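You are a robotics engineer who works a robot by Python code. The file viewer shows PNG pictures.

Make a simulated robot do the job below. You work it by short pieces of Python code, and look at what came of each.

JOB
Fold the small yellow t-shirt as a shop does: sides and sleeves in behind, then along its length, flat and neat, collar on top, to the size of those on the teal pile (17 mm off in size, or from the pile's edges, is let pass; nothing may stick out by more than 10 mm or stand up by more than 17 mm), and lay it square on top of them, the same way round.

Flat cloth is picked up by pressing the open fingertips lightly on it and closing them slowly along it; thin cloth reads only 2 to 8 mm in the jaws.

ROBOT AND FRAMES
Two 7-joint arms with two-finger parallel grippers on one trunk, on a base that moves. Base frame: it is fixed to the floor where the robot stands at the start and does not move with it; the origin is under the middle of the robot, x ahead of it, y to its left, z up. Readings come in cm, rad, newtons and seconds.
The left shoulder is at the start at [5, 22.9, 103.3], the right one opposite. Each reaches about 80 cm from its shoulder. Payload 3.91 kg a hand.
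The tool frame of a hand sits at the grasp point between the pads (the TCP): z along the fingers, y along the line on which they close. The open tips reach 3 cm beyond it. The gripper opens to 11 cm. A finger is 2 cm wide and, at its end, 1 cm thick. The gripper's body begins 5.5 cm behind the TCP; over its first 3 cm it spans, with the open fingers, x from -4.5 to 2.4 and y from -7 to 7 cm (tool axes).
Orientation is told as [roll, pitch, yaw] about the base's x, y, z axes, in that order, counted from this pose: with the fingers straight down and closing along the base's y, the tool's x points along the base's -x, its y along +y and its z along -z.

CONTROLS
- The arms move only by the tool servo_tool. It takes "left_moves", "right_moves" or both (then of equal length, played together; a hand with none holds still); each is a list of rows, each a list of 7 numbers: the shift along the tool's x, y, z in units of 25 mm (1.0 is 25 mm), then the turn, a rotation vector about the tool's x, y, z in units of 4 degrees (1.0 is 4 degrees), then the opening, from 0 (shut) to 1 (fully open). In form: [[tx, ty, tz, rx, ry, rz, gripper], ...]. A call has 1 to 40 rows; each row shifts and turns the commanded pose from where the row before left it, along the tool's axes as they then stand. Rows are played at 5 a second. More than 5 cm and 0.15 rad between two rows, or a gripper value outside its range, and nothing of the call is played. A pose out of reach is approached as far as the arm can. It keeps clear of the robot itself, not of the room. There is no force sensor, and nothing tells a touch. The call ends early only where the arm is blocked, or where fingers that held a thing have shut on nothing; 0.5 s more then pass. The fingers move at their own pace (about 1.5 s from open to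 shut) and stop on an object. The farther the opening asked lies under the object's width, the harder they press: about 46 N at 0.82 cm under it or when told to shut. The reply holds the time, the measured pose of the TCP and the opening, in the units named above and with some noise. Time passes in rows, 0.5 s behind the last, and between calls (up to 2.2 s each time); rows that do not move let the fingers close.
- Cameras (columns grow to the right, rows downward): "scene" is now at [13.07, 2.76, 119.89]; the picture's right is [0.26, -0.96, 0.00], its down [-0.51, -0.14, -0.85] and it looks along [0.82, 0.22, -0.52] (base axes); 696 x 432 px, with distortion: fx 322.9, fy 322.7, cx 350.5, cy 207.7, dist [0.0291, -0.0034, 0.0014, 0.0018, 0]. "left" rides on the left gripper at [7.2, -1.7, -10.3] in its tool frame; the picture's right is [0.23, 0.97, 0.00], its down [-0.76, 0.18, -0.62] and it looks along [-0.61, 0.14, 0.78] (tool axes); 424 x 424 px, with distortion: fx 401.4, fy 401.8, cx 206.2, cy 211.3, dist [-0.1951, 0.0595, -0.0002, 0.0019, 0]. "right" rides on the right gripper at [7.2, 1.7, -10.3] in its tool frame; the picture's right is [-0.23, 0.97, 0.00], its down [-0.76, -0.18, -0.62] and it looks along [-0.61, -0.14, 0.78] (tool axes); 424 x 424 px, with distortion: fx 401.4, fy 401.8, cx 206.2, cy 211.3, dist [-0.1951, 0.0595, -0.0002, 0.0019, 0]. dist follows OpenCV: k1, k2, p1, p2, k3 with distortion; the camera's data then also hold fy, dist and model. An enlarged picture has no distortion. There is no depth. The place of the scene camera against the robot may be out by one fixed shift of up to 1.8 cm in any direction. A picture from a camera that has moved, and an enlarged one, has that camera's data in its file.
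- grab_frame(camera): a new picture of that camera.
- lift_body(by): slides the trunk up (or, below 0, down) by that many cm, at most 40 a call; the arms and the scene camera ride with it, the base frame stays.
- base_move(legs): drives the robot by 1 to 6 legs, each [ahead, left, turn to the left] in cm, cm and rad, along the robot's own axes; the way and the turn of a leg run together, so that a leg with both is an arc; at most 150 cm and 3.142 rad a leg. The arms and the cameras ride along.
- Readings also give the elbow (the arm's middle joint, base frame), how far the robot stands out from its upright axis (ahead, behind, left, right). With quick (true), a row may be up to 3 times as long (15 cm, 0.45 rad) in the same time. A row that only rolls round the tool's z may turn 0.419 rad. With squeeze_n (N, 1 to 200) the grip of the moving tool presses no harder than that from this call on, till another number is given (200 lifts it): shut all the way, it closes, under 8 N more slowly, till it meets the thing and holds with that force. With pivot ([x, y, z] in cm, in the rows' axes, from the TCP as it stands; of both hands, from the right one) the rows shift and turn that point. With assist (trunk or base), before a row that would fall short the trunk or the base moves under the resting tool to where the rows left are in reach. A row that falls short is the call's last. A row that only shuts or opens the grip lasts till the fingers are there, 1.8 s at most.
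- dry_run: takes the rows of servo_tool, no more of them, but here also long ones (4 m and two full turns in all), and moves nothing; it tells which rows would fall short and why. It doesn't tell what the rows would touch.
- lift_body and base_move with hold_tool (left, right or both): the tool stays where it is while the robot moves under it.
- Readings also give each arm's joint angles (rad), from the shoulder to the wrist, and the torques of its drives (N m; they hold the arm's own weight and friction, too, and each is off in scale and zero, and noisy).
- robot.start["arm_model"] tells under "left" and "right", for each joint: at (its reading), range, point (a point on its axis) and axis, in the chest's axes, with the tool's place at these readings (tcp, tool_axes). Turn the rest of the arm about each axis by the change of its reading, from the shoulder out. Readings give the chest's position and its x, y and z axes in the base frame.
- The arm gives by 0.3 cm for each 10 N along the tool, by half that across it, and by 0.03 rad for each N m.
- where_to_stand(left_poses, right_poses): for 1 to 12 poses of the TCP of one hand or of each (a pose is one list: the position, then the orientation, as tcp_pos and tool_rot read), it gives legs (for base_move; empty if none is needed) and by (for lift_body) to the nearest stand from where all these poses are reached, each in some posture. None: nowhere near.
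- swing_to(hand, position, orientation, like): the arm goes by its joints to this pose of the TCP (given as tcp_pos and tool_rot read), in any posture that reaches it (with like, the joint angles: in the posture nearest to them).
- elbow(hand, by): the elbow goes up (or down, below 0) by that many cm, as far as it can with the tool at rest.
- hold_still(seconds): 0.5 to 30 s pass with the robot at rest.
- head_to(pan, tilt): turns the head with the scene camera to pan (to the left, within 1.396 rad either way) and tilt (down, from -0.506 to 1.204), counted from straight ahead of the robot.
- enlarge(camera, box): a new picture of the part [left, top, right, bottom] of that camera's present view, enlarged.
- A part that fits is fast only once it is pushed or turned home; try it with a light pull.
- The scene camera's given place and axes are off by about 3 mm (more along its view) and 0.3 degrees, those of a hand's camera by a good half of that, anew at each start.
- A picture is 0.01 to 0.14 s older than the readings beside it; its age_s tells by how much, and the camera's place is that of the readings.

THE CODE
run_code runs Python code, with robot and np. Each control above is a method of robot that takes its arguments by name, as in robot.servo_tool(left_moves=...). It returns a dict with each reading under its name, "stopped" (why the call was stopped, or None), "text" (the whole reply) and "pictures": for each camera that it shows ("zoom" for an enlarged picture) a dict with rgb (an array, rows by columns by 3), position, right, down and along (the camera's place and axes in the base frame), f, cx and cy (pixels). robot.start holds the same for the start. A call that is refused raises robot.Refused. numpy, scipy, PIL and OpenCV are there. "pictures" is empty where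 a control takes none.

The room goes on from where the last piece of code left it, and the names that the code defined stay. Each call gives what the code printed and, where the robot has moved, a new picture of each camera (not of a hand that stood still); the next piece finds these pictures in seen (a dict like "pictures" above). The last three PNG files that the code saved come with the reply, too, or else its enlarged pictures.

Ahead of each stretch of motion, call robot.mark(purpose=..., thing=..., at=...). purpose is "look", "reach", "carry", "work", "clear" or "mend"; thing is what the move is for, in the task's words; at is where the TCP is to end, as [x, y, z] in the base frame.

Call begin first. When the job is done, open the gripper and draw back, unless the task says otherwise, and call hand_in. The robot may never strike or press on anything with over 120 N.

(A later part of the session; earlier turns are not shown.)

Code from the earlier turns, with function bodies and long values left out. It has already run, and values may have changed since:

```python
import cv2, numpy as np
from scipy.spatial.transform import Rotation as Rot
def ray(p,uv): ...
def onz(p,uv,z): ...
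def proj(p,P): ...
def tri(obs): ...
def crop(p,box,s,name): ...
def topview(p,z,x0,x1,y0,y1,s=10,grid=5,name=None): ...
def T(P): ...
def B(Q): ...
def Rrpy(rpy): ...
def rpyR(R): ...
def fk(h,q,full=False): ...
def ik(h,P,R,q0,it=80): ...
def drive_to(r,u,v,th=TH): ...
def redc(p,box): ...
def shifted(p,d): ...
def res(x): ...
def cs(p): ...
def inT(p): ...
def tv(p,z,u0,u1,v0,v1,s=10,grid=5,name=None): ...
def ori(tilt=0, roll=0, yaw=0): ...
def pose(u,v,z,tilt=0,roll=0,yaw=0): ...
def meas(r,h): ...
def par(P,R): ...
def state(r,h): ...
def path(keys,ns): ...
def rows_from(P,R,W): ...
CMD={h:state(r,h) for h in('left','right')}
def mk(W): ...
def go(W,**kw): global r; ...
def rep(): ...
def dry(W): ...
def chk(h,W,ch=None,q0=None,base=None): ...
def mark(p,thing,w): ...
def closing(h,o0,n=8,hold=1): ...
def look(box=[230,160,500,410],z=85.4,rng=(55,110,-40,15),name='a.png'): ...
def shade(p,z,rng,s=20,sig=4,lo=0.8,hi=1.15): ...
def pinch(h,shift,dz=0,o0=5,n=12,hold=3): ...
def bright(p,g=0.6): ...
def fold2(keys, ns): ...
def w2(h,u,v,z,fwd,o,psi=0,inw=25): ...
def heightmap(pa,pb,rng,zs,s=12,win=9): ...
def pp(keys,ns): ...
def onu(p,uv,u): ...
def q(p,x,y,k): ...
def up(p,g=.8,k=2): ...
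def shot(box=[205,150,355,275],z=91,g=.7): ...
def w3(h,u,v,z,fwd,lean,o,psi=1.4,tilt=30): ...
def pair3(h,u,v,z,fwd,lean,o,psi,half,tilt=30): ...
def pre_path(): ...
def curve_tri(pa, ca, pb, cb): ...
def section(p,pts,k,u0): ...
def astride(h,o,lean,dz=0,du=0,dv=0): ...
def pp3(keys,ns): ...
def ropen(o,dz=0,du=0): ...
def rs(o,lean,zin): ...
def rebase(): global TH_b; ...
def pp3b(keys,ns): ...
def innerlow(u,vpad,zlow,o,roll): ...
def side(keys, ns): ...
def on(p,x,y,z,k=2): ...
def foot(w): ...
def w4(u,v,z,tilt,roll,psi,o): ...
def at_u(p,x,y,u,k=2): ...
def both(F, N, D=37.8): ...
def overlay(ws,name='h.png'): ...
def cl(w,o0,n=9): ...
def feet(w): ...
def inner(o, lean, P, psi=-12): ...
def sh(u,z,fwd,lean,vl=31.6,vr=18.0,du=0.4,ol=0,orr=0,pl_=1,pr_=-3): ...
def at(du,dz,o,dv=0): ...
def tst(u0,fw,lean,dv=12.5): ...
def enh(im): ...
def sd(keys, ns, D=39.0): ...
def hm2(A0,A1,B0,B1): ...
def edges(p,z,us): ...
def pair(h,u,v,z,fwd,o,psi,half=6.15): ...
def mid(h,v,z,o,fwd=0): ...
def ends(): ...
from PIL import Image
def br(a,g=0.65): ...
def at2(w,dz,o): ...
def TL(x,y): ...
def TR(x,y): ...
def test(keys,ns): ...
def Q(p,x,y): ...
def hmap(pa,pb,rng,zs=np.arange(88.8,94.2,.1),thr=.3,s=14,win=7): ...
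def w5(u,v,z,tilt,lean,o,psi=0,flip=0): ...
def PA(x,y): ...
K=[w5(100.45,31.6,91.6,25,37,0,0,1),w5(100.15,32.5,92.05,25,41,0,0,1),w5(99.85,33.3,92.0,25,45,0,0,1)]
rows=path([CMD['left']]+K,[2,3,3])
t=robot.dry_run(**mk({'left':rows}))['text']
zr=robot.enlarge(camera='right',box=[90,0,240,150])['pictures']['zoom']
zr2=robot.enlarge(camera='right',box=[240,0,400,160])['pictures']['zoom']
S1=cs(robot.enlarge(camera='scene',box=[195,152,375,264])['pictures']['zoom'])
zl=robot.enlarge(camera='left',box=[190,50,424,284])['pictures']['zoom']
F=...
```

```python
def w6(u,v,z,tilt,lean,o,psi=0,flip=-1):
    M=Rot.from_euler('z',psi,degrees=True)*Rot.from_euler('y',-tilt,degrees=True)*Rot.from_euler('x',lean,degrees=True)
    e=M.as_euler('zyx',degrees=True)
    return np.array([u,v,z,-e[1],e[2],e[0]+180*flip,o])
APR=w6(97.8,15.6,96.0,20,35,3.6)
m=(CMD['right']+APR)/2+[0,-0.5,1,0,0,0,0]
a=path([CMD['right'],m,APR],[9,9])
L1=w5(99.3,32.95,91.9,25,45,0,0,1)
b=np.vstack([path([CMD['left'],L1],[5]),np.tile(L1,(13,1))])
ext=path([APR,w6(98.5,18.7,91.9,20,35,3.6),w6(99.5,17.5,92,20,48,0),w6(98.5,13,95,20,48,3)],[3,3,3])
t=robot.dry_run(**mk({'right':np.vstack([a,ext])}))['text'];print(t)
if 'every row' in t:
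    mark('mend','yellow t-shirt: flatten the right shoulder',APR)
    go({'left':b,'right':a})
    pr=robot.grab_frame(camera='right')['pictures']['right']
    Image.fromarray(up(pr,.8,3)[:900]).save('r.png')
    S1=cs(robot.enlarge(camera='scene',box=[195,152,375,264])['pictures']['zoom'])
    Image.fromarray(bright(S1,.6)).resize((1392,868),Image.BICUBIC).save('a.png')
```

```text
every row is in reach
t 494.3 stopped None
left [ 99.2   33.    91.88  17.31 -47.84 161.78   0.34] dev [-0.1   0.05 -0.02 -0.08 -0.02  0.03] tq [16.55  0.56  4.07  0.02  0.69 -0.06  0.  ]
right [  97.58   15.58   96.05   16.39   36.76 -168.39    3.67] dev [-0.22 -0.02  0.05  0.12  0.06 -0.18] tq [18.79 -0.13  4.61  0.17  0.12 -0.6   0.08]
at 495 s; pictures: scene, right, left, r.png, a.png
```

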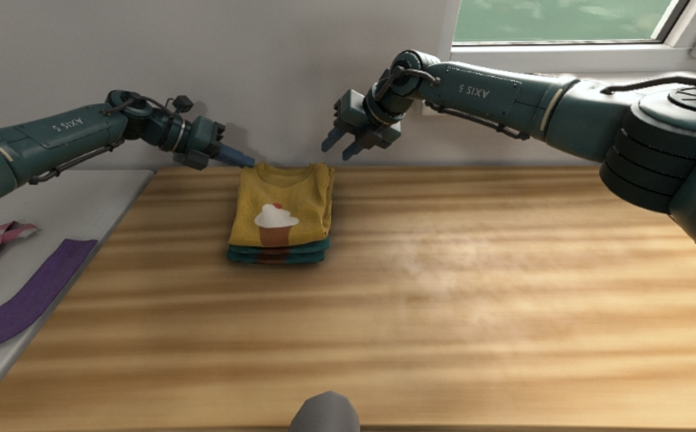

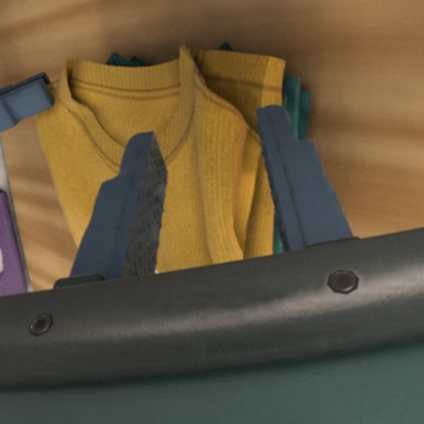

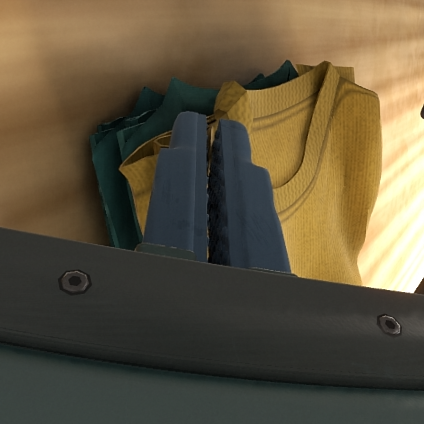

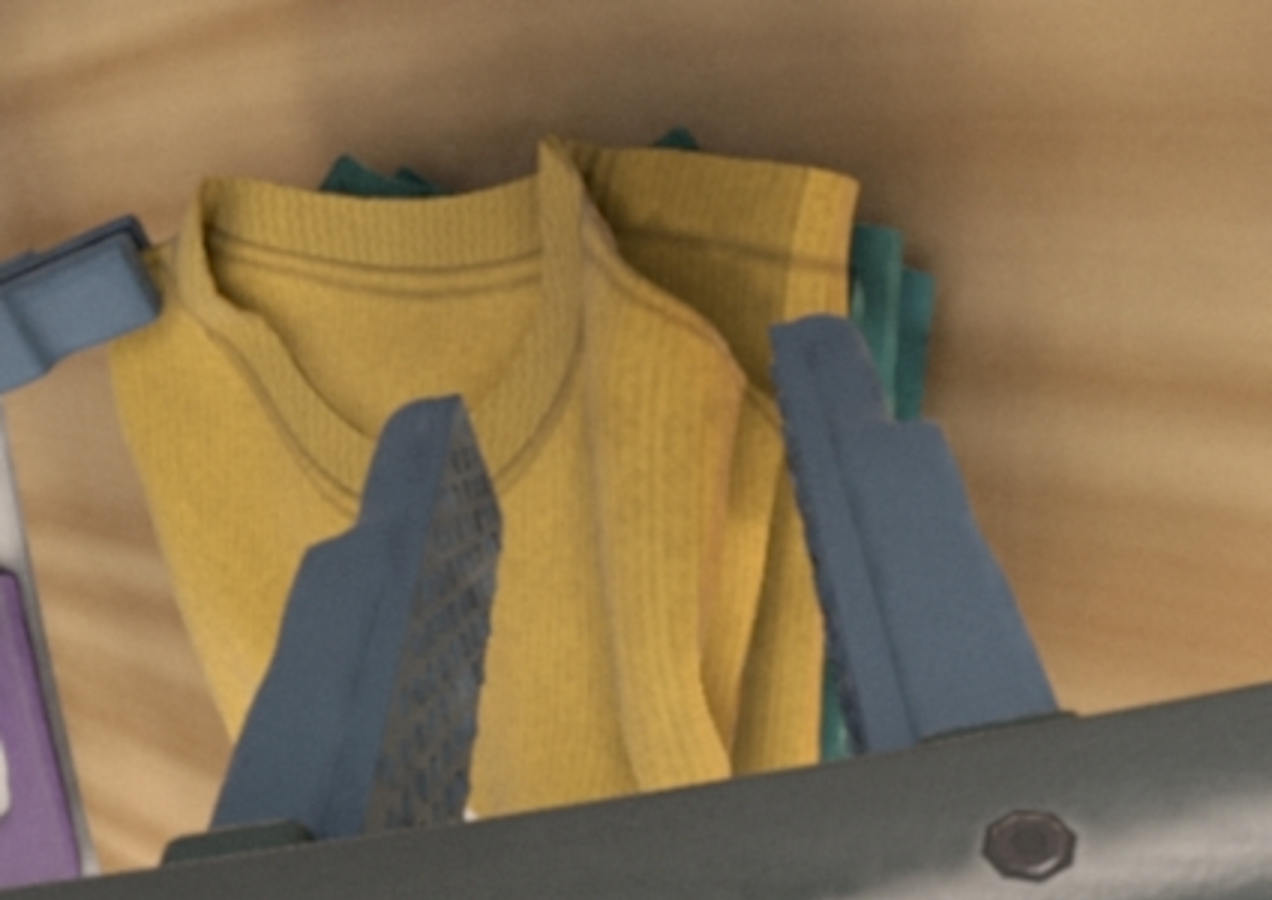

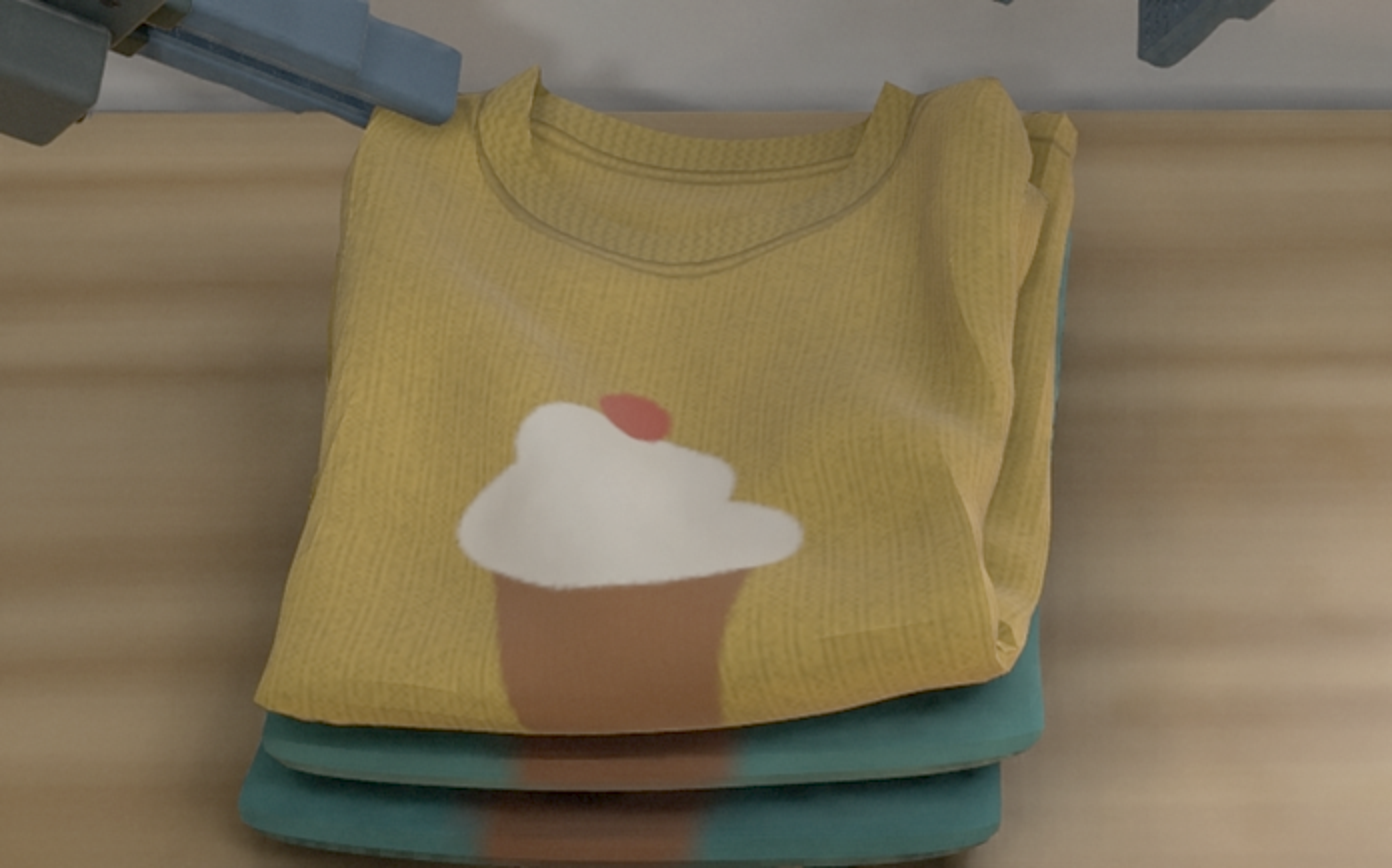

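```python
pB=robot.grab_frame(camera='right')['pictures']['right']
zb=robot.enlarge(camera='right',box=[160,30,330,200])['pictures']['zoom']
Image.fromarray(up(zb,.8,2)).save('r.png')
S3=cs(robot.enlarge(camera='scene',box=[290,155,354,195])['pictures']['zoom'])
Image.fromarray(bright(S3,.6)).resize((1392,868),Image.BICUBIC).save('a.png')
def PB(x,y): return q(pB,x,y,3)
print('cam',T(np.array(pB['position'])))
F=[('R collar tip',[Q(S1,887,81),PB(548,140)]),('R collar seam',[Q(S1,916,96),PB(585,215)]),('R shoulder top',[Q(S1,995,79),PB(715,335)]),('R shoulder out',[Q(S1,1025,135),PB(745,380)]),('R hem corner',[Q(S1,1064,113),PB(810,168)]),('R hem out',[Q(S1,1076,135),PB(858,183)]),('L collar tip',[Q(S1,538,67),PB(205,178)]),('neck',[Q(S1,670,270),PB(410,520)])]
for n,obs in F:
    X,e=tri(obs);print(n,np.round(T(X),1),np.round(e,1))
for n,a,zs in [('pile top corner',(902,232),(87.3,88,88.5)),('pile low corner',(933,275),(85.5,86.5)),('pile collar',(680,127),(87.5,88.5))]:
    print(n,[np.round(T(onz(pB,PB(*a)[1],z)[0]),1).tolist() for z in zs])
```

```text
cam [101.04   6.55 107.88]
R collar tip [101.5  21.2  90.9] [3.2 3.2]
R collar seam [100.2  20.2  91.3] [4.5 4.6]
R shoulder top [98.6 17.4 92.6] [15.8 17.8]
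R shoulder out [97.7 16.9 91.7] [8.  8.8]
R hem corner [100.9  16.3  90.3] [2.9 3.3]
R hem out [100.7  15.9  89.7] [4.7 5.4]
L collar tip [101.2  30.8  91.6] [2.1 1.6]
neck [93.6 26.1 90.5] [4. 3.]
pile top corner [[99.8, 15.9, 87.3], [99.8, 15.6, 88.0], [99.8, 15.3, 88.5]]
pile low corner [[98.9, 16.0, 85.5], [99.0, 15.6, 86.5]]
pile collar [[101.7, 20.5, 87.5], [101.6, 19.9, 88.5]]
at 495 s; pictures: r.png, a.png
```

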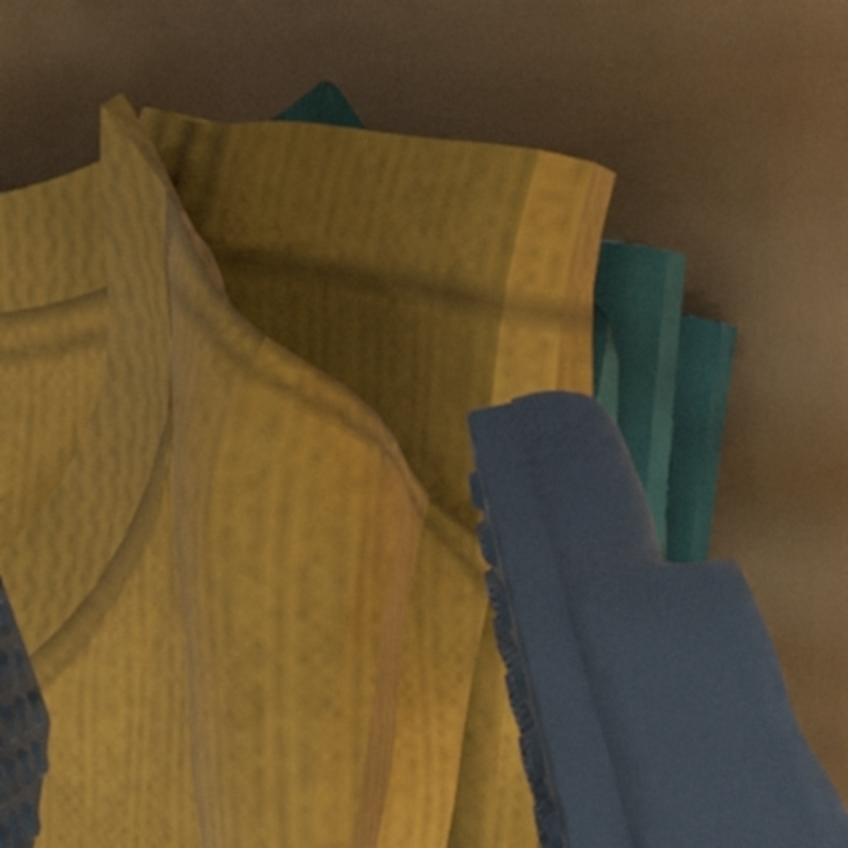

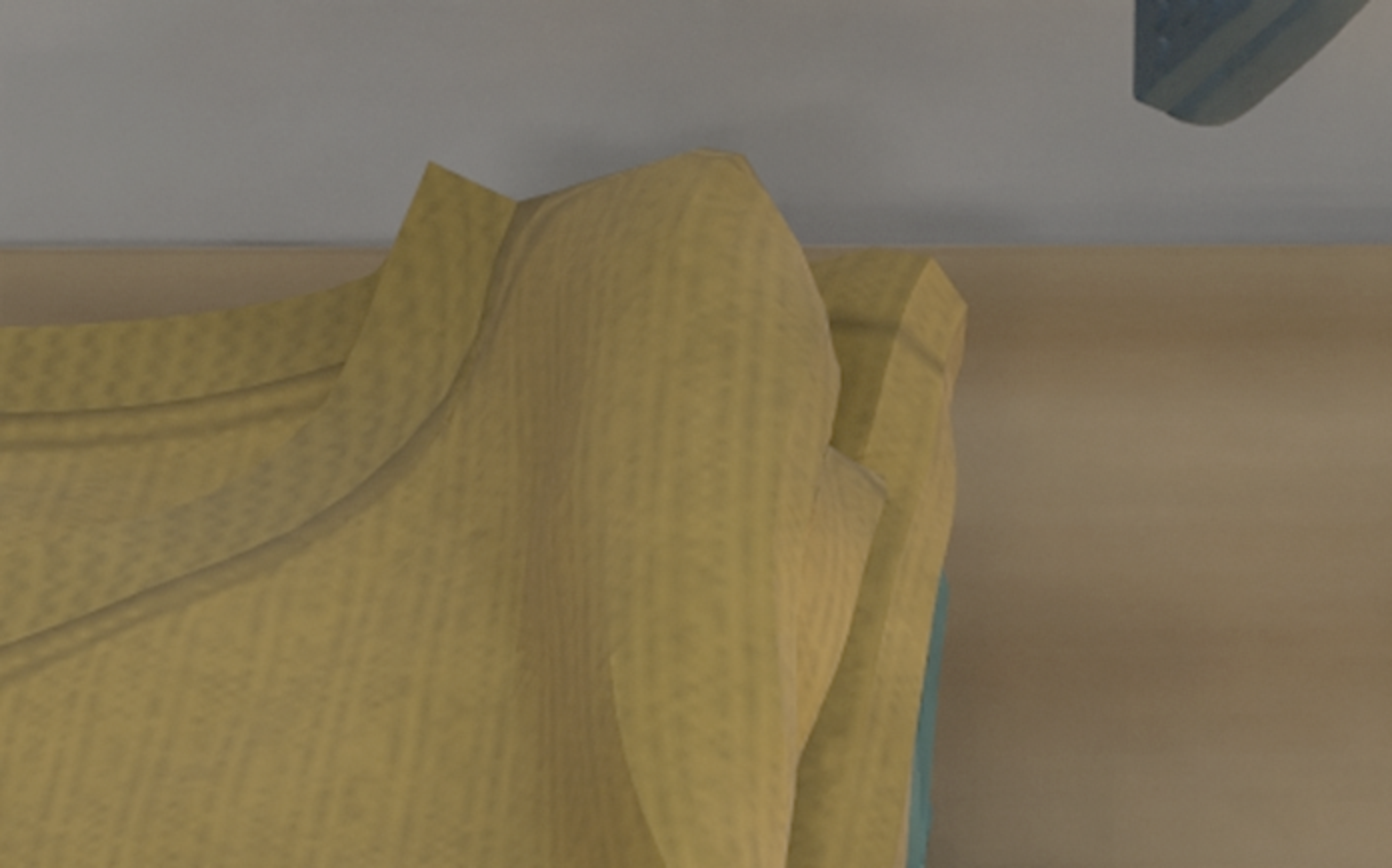

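```python
def at_v(p,xy,v):
    o=T(np.array(p['position']));d=T(np.array(p['position'])+ray(p,xy)[0])-o
    return o+d*(v-o[1])/d[1]
def ymask(p):
    h=cv2.cvtColor(p['rgb'],cv2.COLOR_RGB2HSV);return (h[...,0]>17)&(h[...,0]<30)&(h[...,1]>135)&(h[...,2]>40)
zl=robot.enlarge(camera='left',box=[190,50,424,284])['pictures']['zoom']
M=cv2.morphologyEx(ymask(zl).astype(np.uint8),cv2.MORPH_OPEN,np.ones((3,3)))
im=bright(zl,.7).copy()
for y in range(70,420,20):
    xs=np.where(M[y])[0]
    if len(xs): 
        x=xs.max();cv2.circle(im,(int(x),y),2,(255,0,0),-1);print(y,x,[np.round(at_v(zl,(x,y),v),1).tolist() for v in(17.3,18.0)])
Image.fromarray(im).resize((848,848),Image.BICUBIC).save('l.png')
```

```text
70 285 [[100.2, 17.3, 90.7], [100.2, 18.0, 91.0]]
90 327 [[99.4, 17.3, 92.3], [99.5, 18.0, 92.6]]
110 330 [[98.7, 17.3, 92.5], [98.8, 18.0, 92.7]]
130 330 [[98.0, 17.3, 92.5], [98.1, 18.0, 92.8]]
150 332 [[97.2, 17.3, 92.7], [97.4, 18.0, 92.9]]
170 331 [[96.5, 17.3, 92.7], [96.6, 18.0, 93.0]]
190 332 [[95.7, 17.3, 92.8], [95.9, 18.0, 93.0]]
210 331 [[94.9, 17.3, 92.8], [95.1, 18.0, 93.1]]
230 329 [[94.1, 17.3, 92.8], [94.3, 18.0, 93.1]]
250 326 [[93.2, 17.3, 92.7], [93.5, 18.0, 93.0]]
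270 321 [[92.4, 17.3, 92.6], [92.6, 18.0, 92.9]]
290 314 [[91.4, 17.3, 92.4], [91.7, 18.0, 92.7]]
310 307 [[90.5, 17.3, 92.2], [90.8, 18.0, 92.4]]
330 301 [[89.5, 17.3, 92.0], [89.9, 18.0, 92.3]]
350 297 [[88.5, 17.3, 91.9], [88.9, 18.0, 92.1]]
370 288 [[87.4, 17.3, 91.5], [87.8, 18.0, 91.8]]
390 286 [[86.4, 17.3, 91.5], [86.8, 18.0, 91.8]]
410 294 [[85.5, 17.3, 91.9], [86.0, 18.0, 92.2]]
at 495 s; pictures: l.png
```

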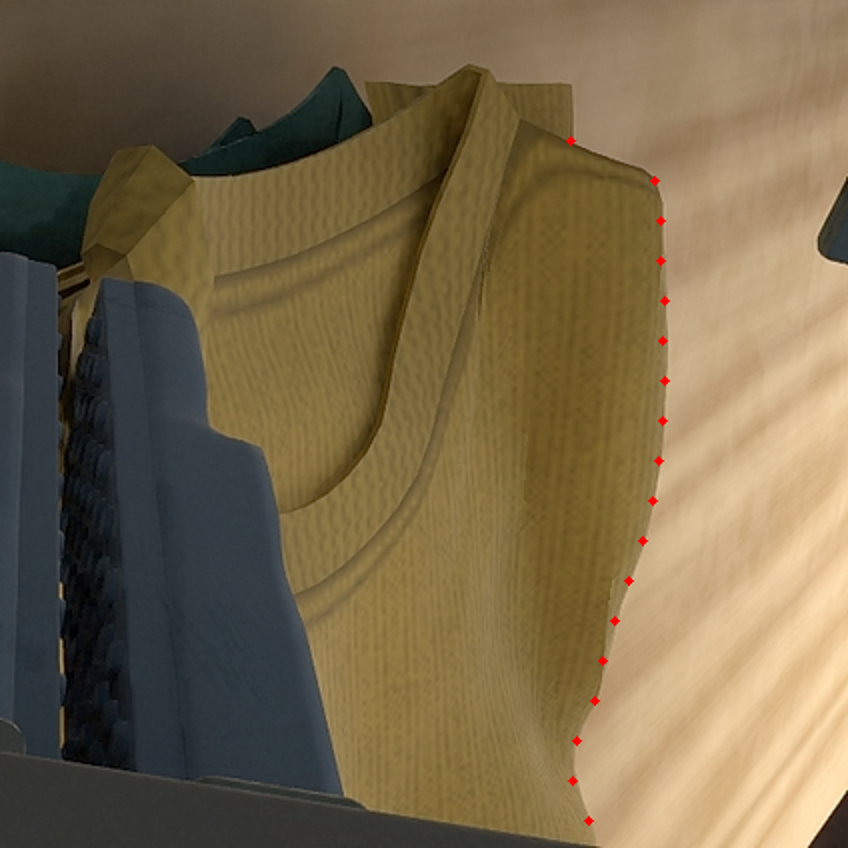

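```python
G0=w6(97.8,18.3,92.1,20,35,3.4);G1=w6(97.9,18.2,91.45,20,35,0)
pre=w6(97.5,17.1,93.7,20,35,3.4)
a=path([CMD['right'],pre,G0],[3,3])
b=[]
for f,o in((.2,2.8),(.4,2.2),(.6,1.7),(.8,1.3),(1,0),(1,0),(1,0)):
    w=G0+(G1-G0)*f;w[6]=o;b.append(w)
rows=np.vstack([a,b])
print(np.round(feet(G0),1))
t=robot.dry_run(**mk({'right':rows}))['text'];print(t)
if 'every row' in t:
    mark('mend','yellow t-shirt: pinch the right shoulder',G1)
    go({'right':rows},squeeze_n=15)
    S3=cs(robot.enlarge(camera='scene',box=[280,150,360,200])['pictures']['zoom'])
    Image.fromarray(bright(S3,.6)).resize((1392,868),Image.BICUBIC).save('a.png')
    zb=robot.enlarge(camera='right',box=[110,30,330,250])['pictures']['zoom']
    Image.fromarray(up(zb,.8,2)).save('r.png')
```

```text
[[96.5 19.7 92.7]
 [98.4 19.7 93.4]
 [98.2 20.5 93.9]
 [96.3 20.5 93.2]
 [97.2 16.9 90.8]
 [99.1 16.9 91.5]
 [99.3 16.1 91. ]
 [97.4 16.1 90.3]]
every row is in reach
t 497.7 stopped None
left [ 99.2   32.99  91.88  17.31 -47.84 161.78   0.34] dev [-0.1   0.04 -0.02 -0.08 -0.02  0.03] tq [16.59  0.65  3.97 -0.03  0.66 -0.06  0.01]
right [  97.76   18.17   91.53   16.49   36.78 -168.31    0.44] dev [-0.14 -0.03  0.08  0.21  0.08 -0.11] tq [18.2  -0.26  4.37  0.69  0.19 -0.56  0.02]
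at 498 s; pictures: scene, right, a.png, r.png
```

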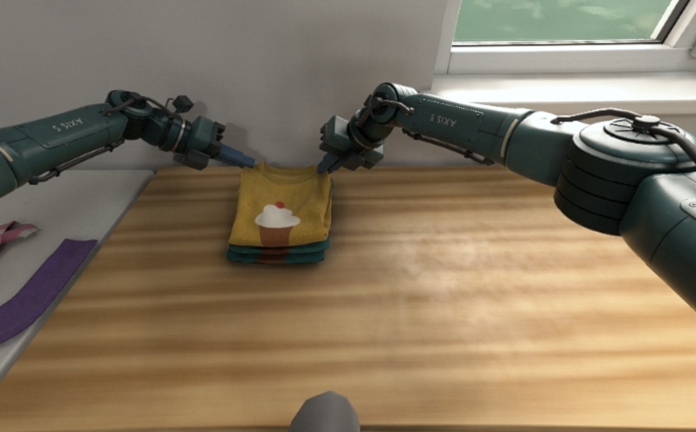

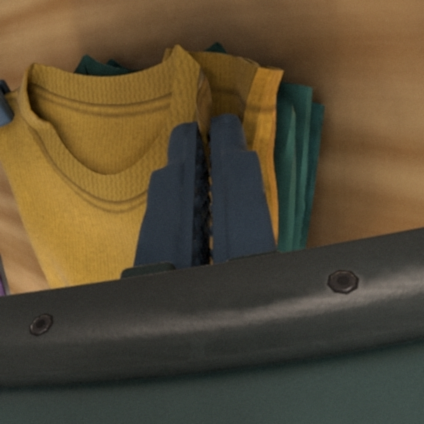

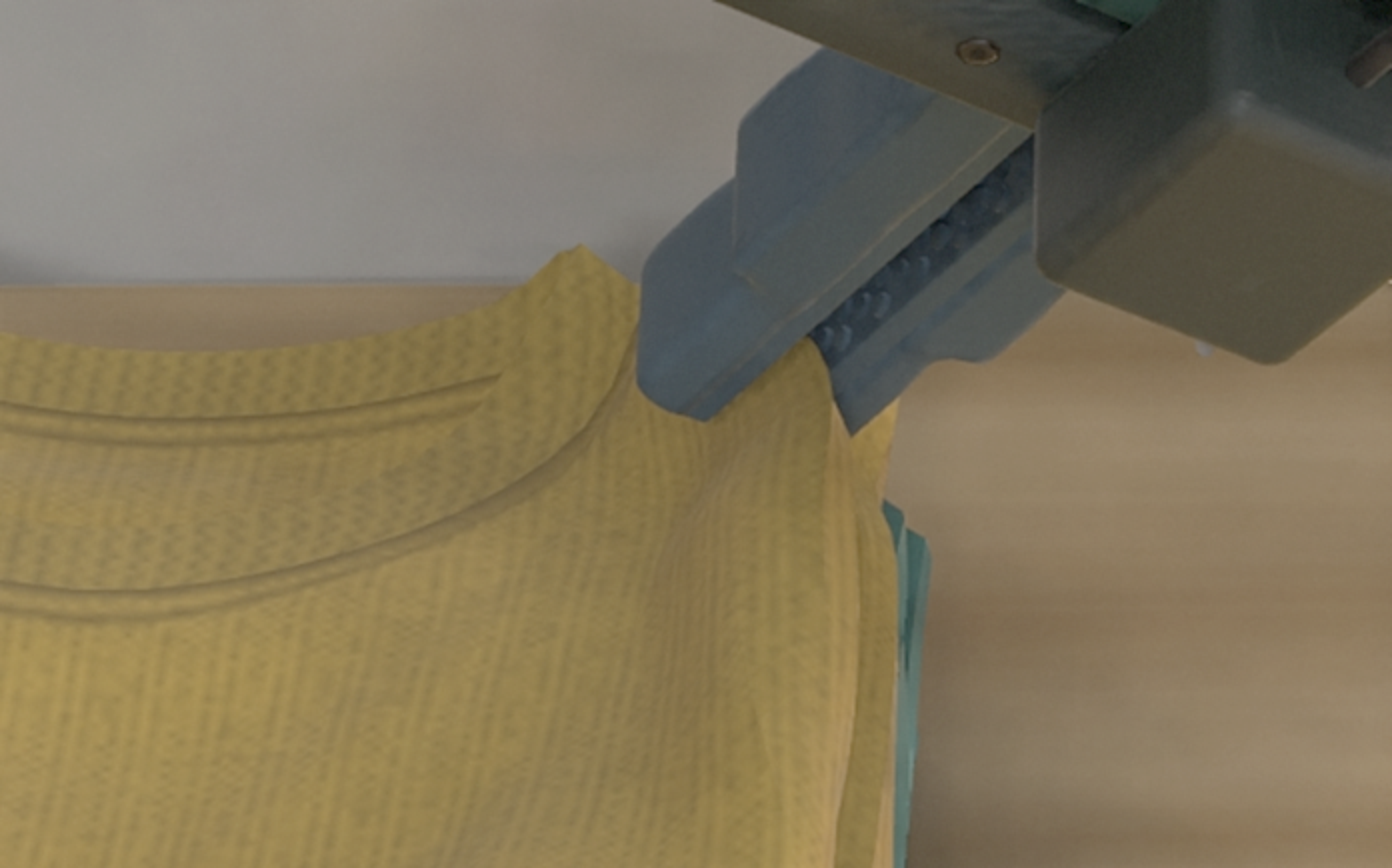

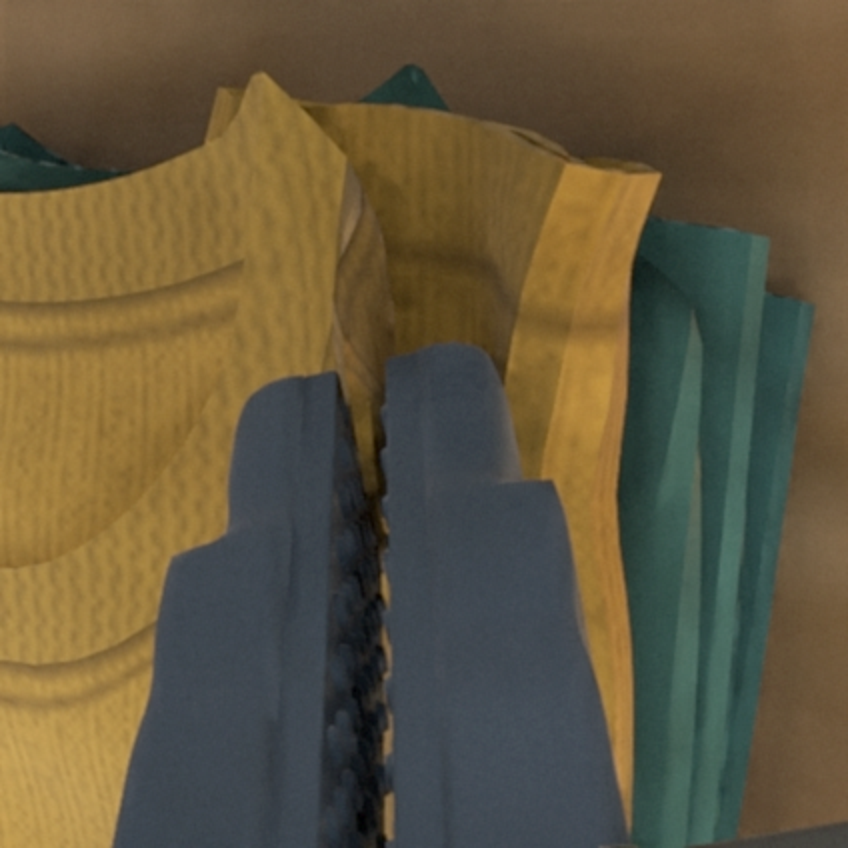

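```python
K=[w6(98.0,18.15,92.6,20,38,0),w6(98.5,17.9,93.0,20,44,0),w6(98.8,17.75,92.4,20,50,0)]
rows=path([CMD['right']]+K,[2,3,3])
t=robot.dry_run(**mk({'right':rows}))['text'];print(t);print(np.round(feet(rows[-1]),1))
if 'every row' in t:
    mark('mend','yellow t-shirt: flatten the right shoulder',rows[-1])
    go({'right':rows})
    Z=shot([205,150,355,275],91)
```

```text
every row is in reach
[[ 97.9  17.8  92.1]
 [ 99.7  17.7  92.7]
 [ 99.5  18.4  93.5]
 [ 97.6  18.4  92.8]
 [ 97.9  17.8  92.1]
 [ 99.7  17.7  92.7]
 [100.   17.1  92. ]
 [ 98.1  17.1  91.3]]
t 500.2 stopped None
left [ 99.2   32.98  91.88  17.31 -47.84 161.78   0.34] dev [-0.1   0.03 -0.02 -0.08 -0.02  0.03] tq [16.55  0.69  3.65  0.01  0.64 -0.06  0.  ]
right [  98.62   17.72   92.48   12.81   51.97 -164.21    0.37] dev [-0.18 -0.03  0.08  0.11  0.23  0.21] tq [19.12 -1.4   3.84  1.61  0.51 -0.26  0.  ]
at 500 s; pictures: scene, right, b.png, a.png
```

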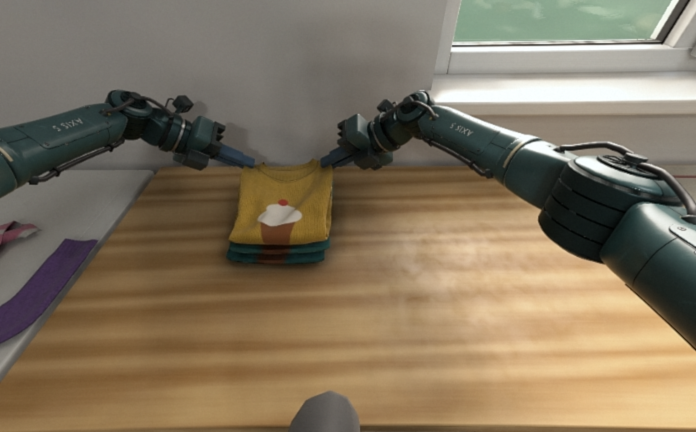

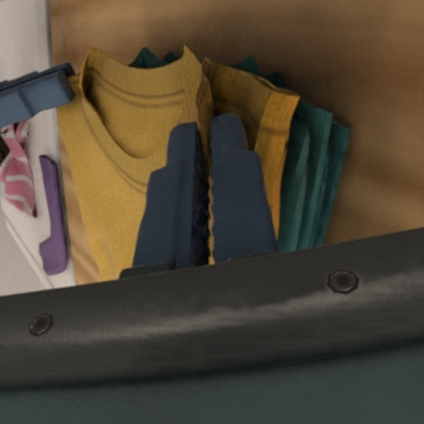

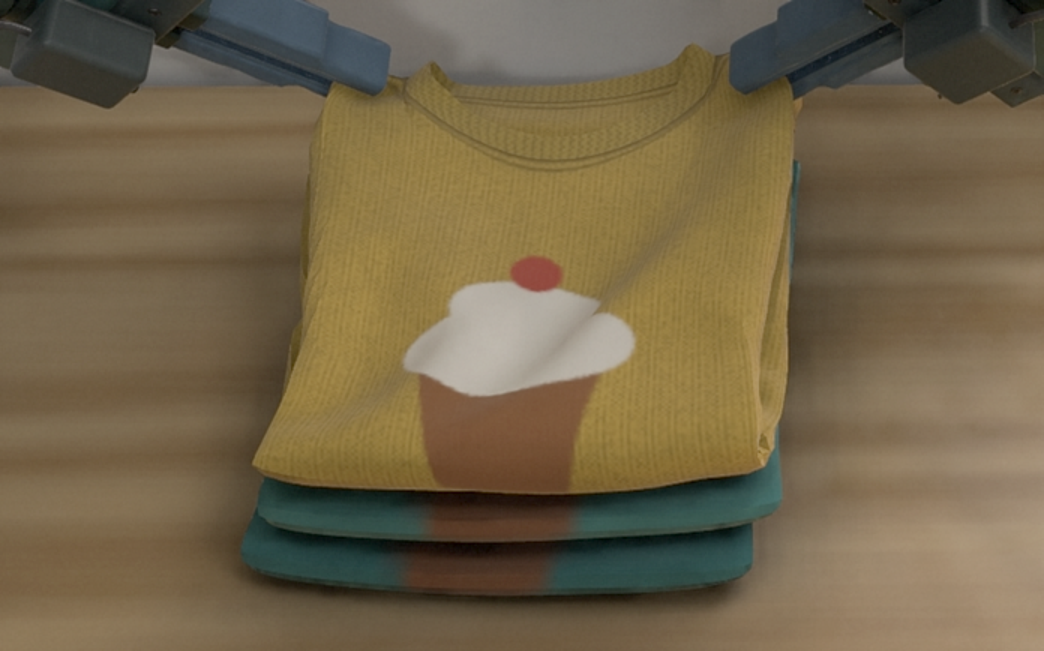

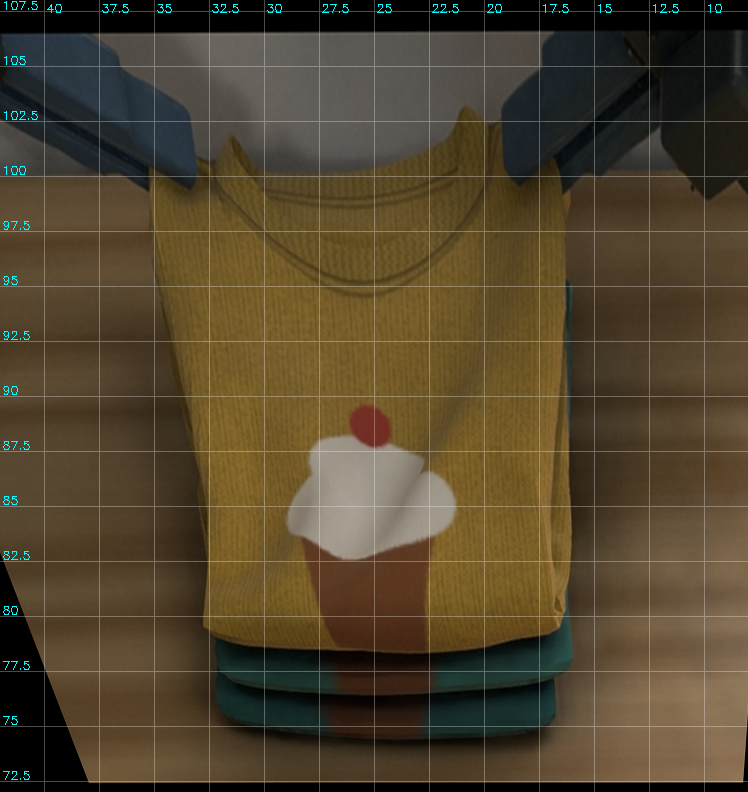

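```python
KL=[w5(99.5,33.0,91.85,25,48,0,0,1),w5(99.35,32.65,92.25,25,48,1.6,0,1),w5(99.3,32.6,92.35,25,48,2.0,0,1),w5(99.0,34.8,93.1,25,48,2.0,0,1),w5(97.8,38.0,95.5,25,48,3,0,1),w5(95.5,40.5,97.5,25,48,6,0,1)]
KR=[w6(98.75,17.85,91.9,20,51,0),w6(98.6,18.2,92.3,20,51,1.6),w6(98.55,18.25,92.4,20,51,2.0),w6(98.3,15.9,93.2,20,51,2.0),w6(97.2,12.7,95.5,20,50,3),w6(95,10.2,97.5,20,48,6)]
ns=[2,2,2,4,3,3]
W={'left':path([CMD['left']]+KL,ns),'right':path([CMD['right']]+KR,ns)}
W['left'][:2,6]=0;W['right'][:2,6]=0
for h in W: print(h,[np.round(feet(w)[:,2].min(),1) for w in W[h]],np.round(W[h][:,6],1))
t=robot.dry_run(**mk(W))['text'];print(t)
if 'every row' in t:
    mark('clear','yellow t-shirt',W['left'][-1])
    go(W)
    Z=shot([205,150,355,275],91)
```

```text
left [np.float64(90.8), np.float64(90.8), np.float64(90.7), np.float64(90.6), np.float64(90.6), np.float64(90.6), np.float64(90.7), np.float64(90.8), np.float64(91.1), np.float64(91.3), np.float64(91.9), np.float64(92.7), np.float64(93.4), np.float64(93.9), np.float64(94.3), np.float64(94.4)] [0.  0.  0.7 1.6 1.9 2.  2.  2.  2.  2.  2.1 2.5 3.  4.  5.3 6. ]
right [np.float64(91.1), np.float64(90.8), np.float64(90.7), np.float64(90.6), np.float64(90.6), np.float64(90.6), np.float64(90.7), np.float64(90.9), np.float64(91.1), np.float64(91.4), np.float64(91.9), np.float64(92.7), np.float64(93.4), np.float64(93.9), np.float64(94.2), np.float64(94.4)] [0.  0.  0.7 1.6 1.9 2.  2.  2.  2.  2.  2.1 2.5 3.  4.  5.3 6. ]
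every row is in reach
t 503.9 stopped None
left [ 95.32  40.54  97.56  16.65 -50.63 161.1    6.02] dev [-0.18  0.04  0.06  0.22  0.15  0.22] tq [14.97  0.43  4.29 -0.09  0.73  0.03  0.03]
right [  94.8    10.12   97.64   13.73   49.91 -164.77    6.02] dev [-0.2  -0.08  0.14  0.5   0.14  0.1 ] tq [16.98 -0.89  6.12  0.68  0.47 -0.4  -0.01]
at 504 s; pictures: scene, right, left, b.png, a.png
```

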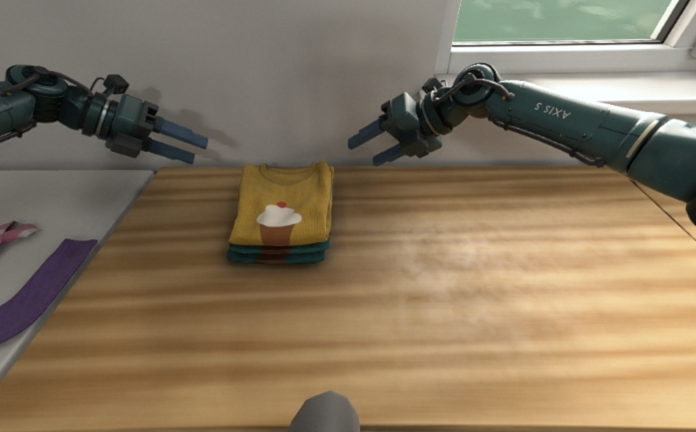

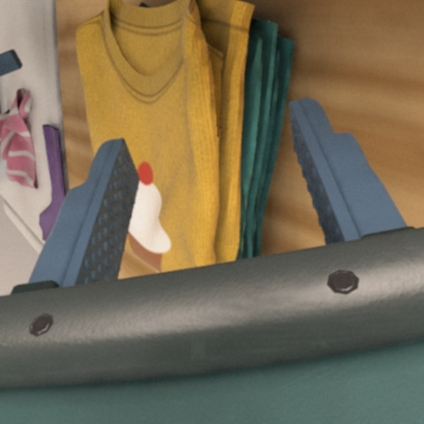

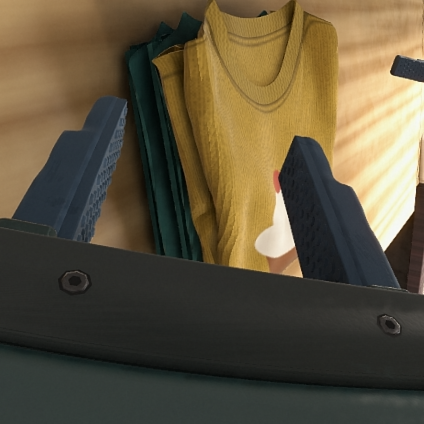

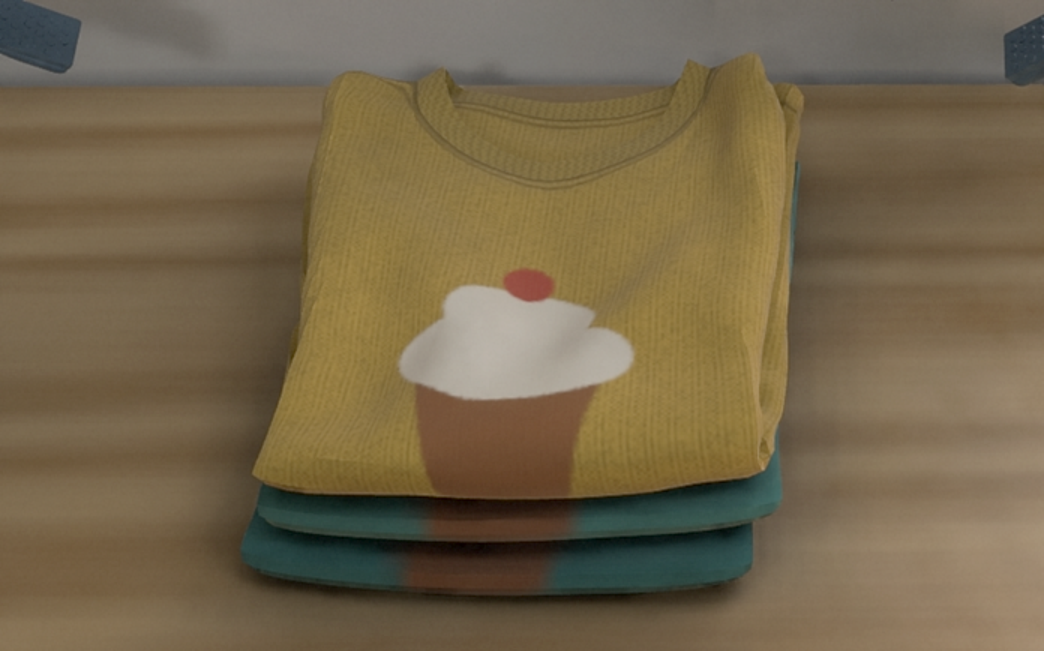

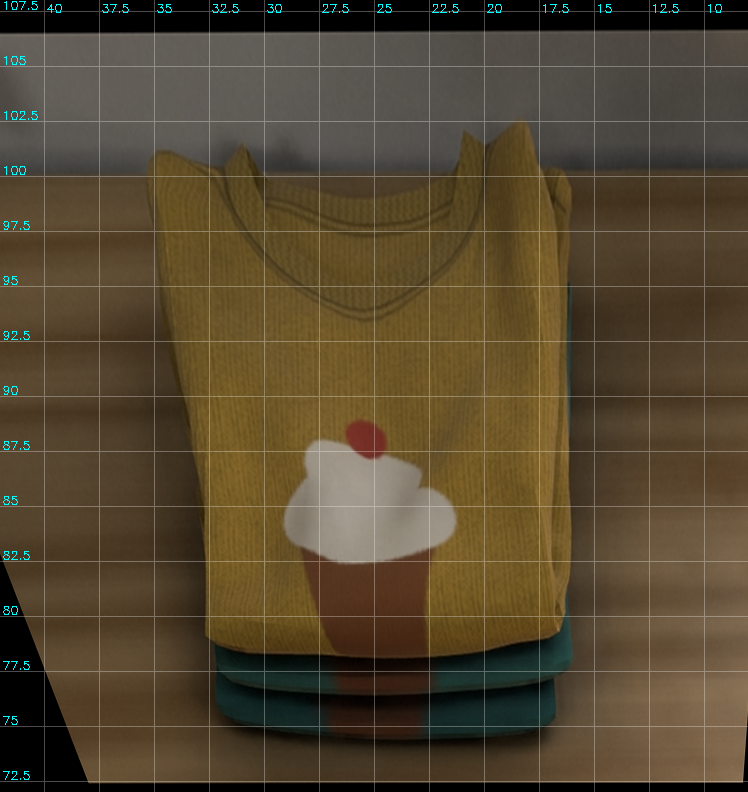

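```python
zl=robot.enlarge(camera='left',box=[110,0,390,280])['pictures']['zoom']
zr=robot.enlarge(camera='right',box=[40,0,320,280])['pictures']['zoom']
Image.fromarray(up(zl,.7,3)).save('l.png');Image.fromarray(up(zr,.8,3)).save('r.png')
S1=cs(robot.enlarge(camera='scene',box=[195,152,375,264])['pictures']['zoom'])
Image.fromarray(bright(S1,.6)).resize((1392,868),Image.BICUBIC).save('a.png')
print(T(np.array(zl['position'])),T(np.array(zr['position'])))
```

```text
[ 98.55  51.59 107.54] [ 98.92  -0.91 107.32]
at 504 s; pictures: l.png, r.png, a.png
```

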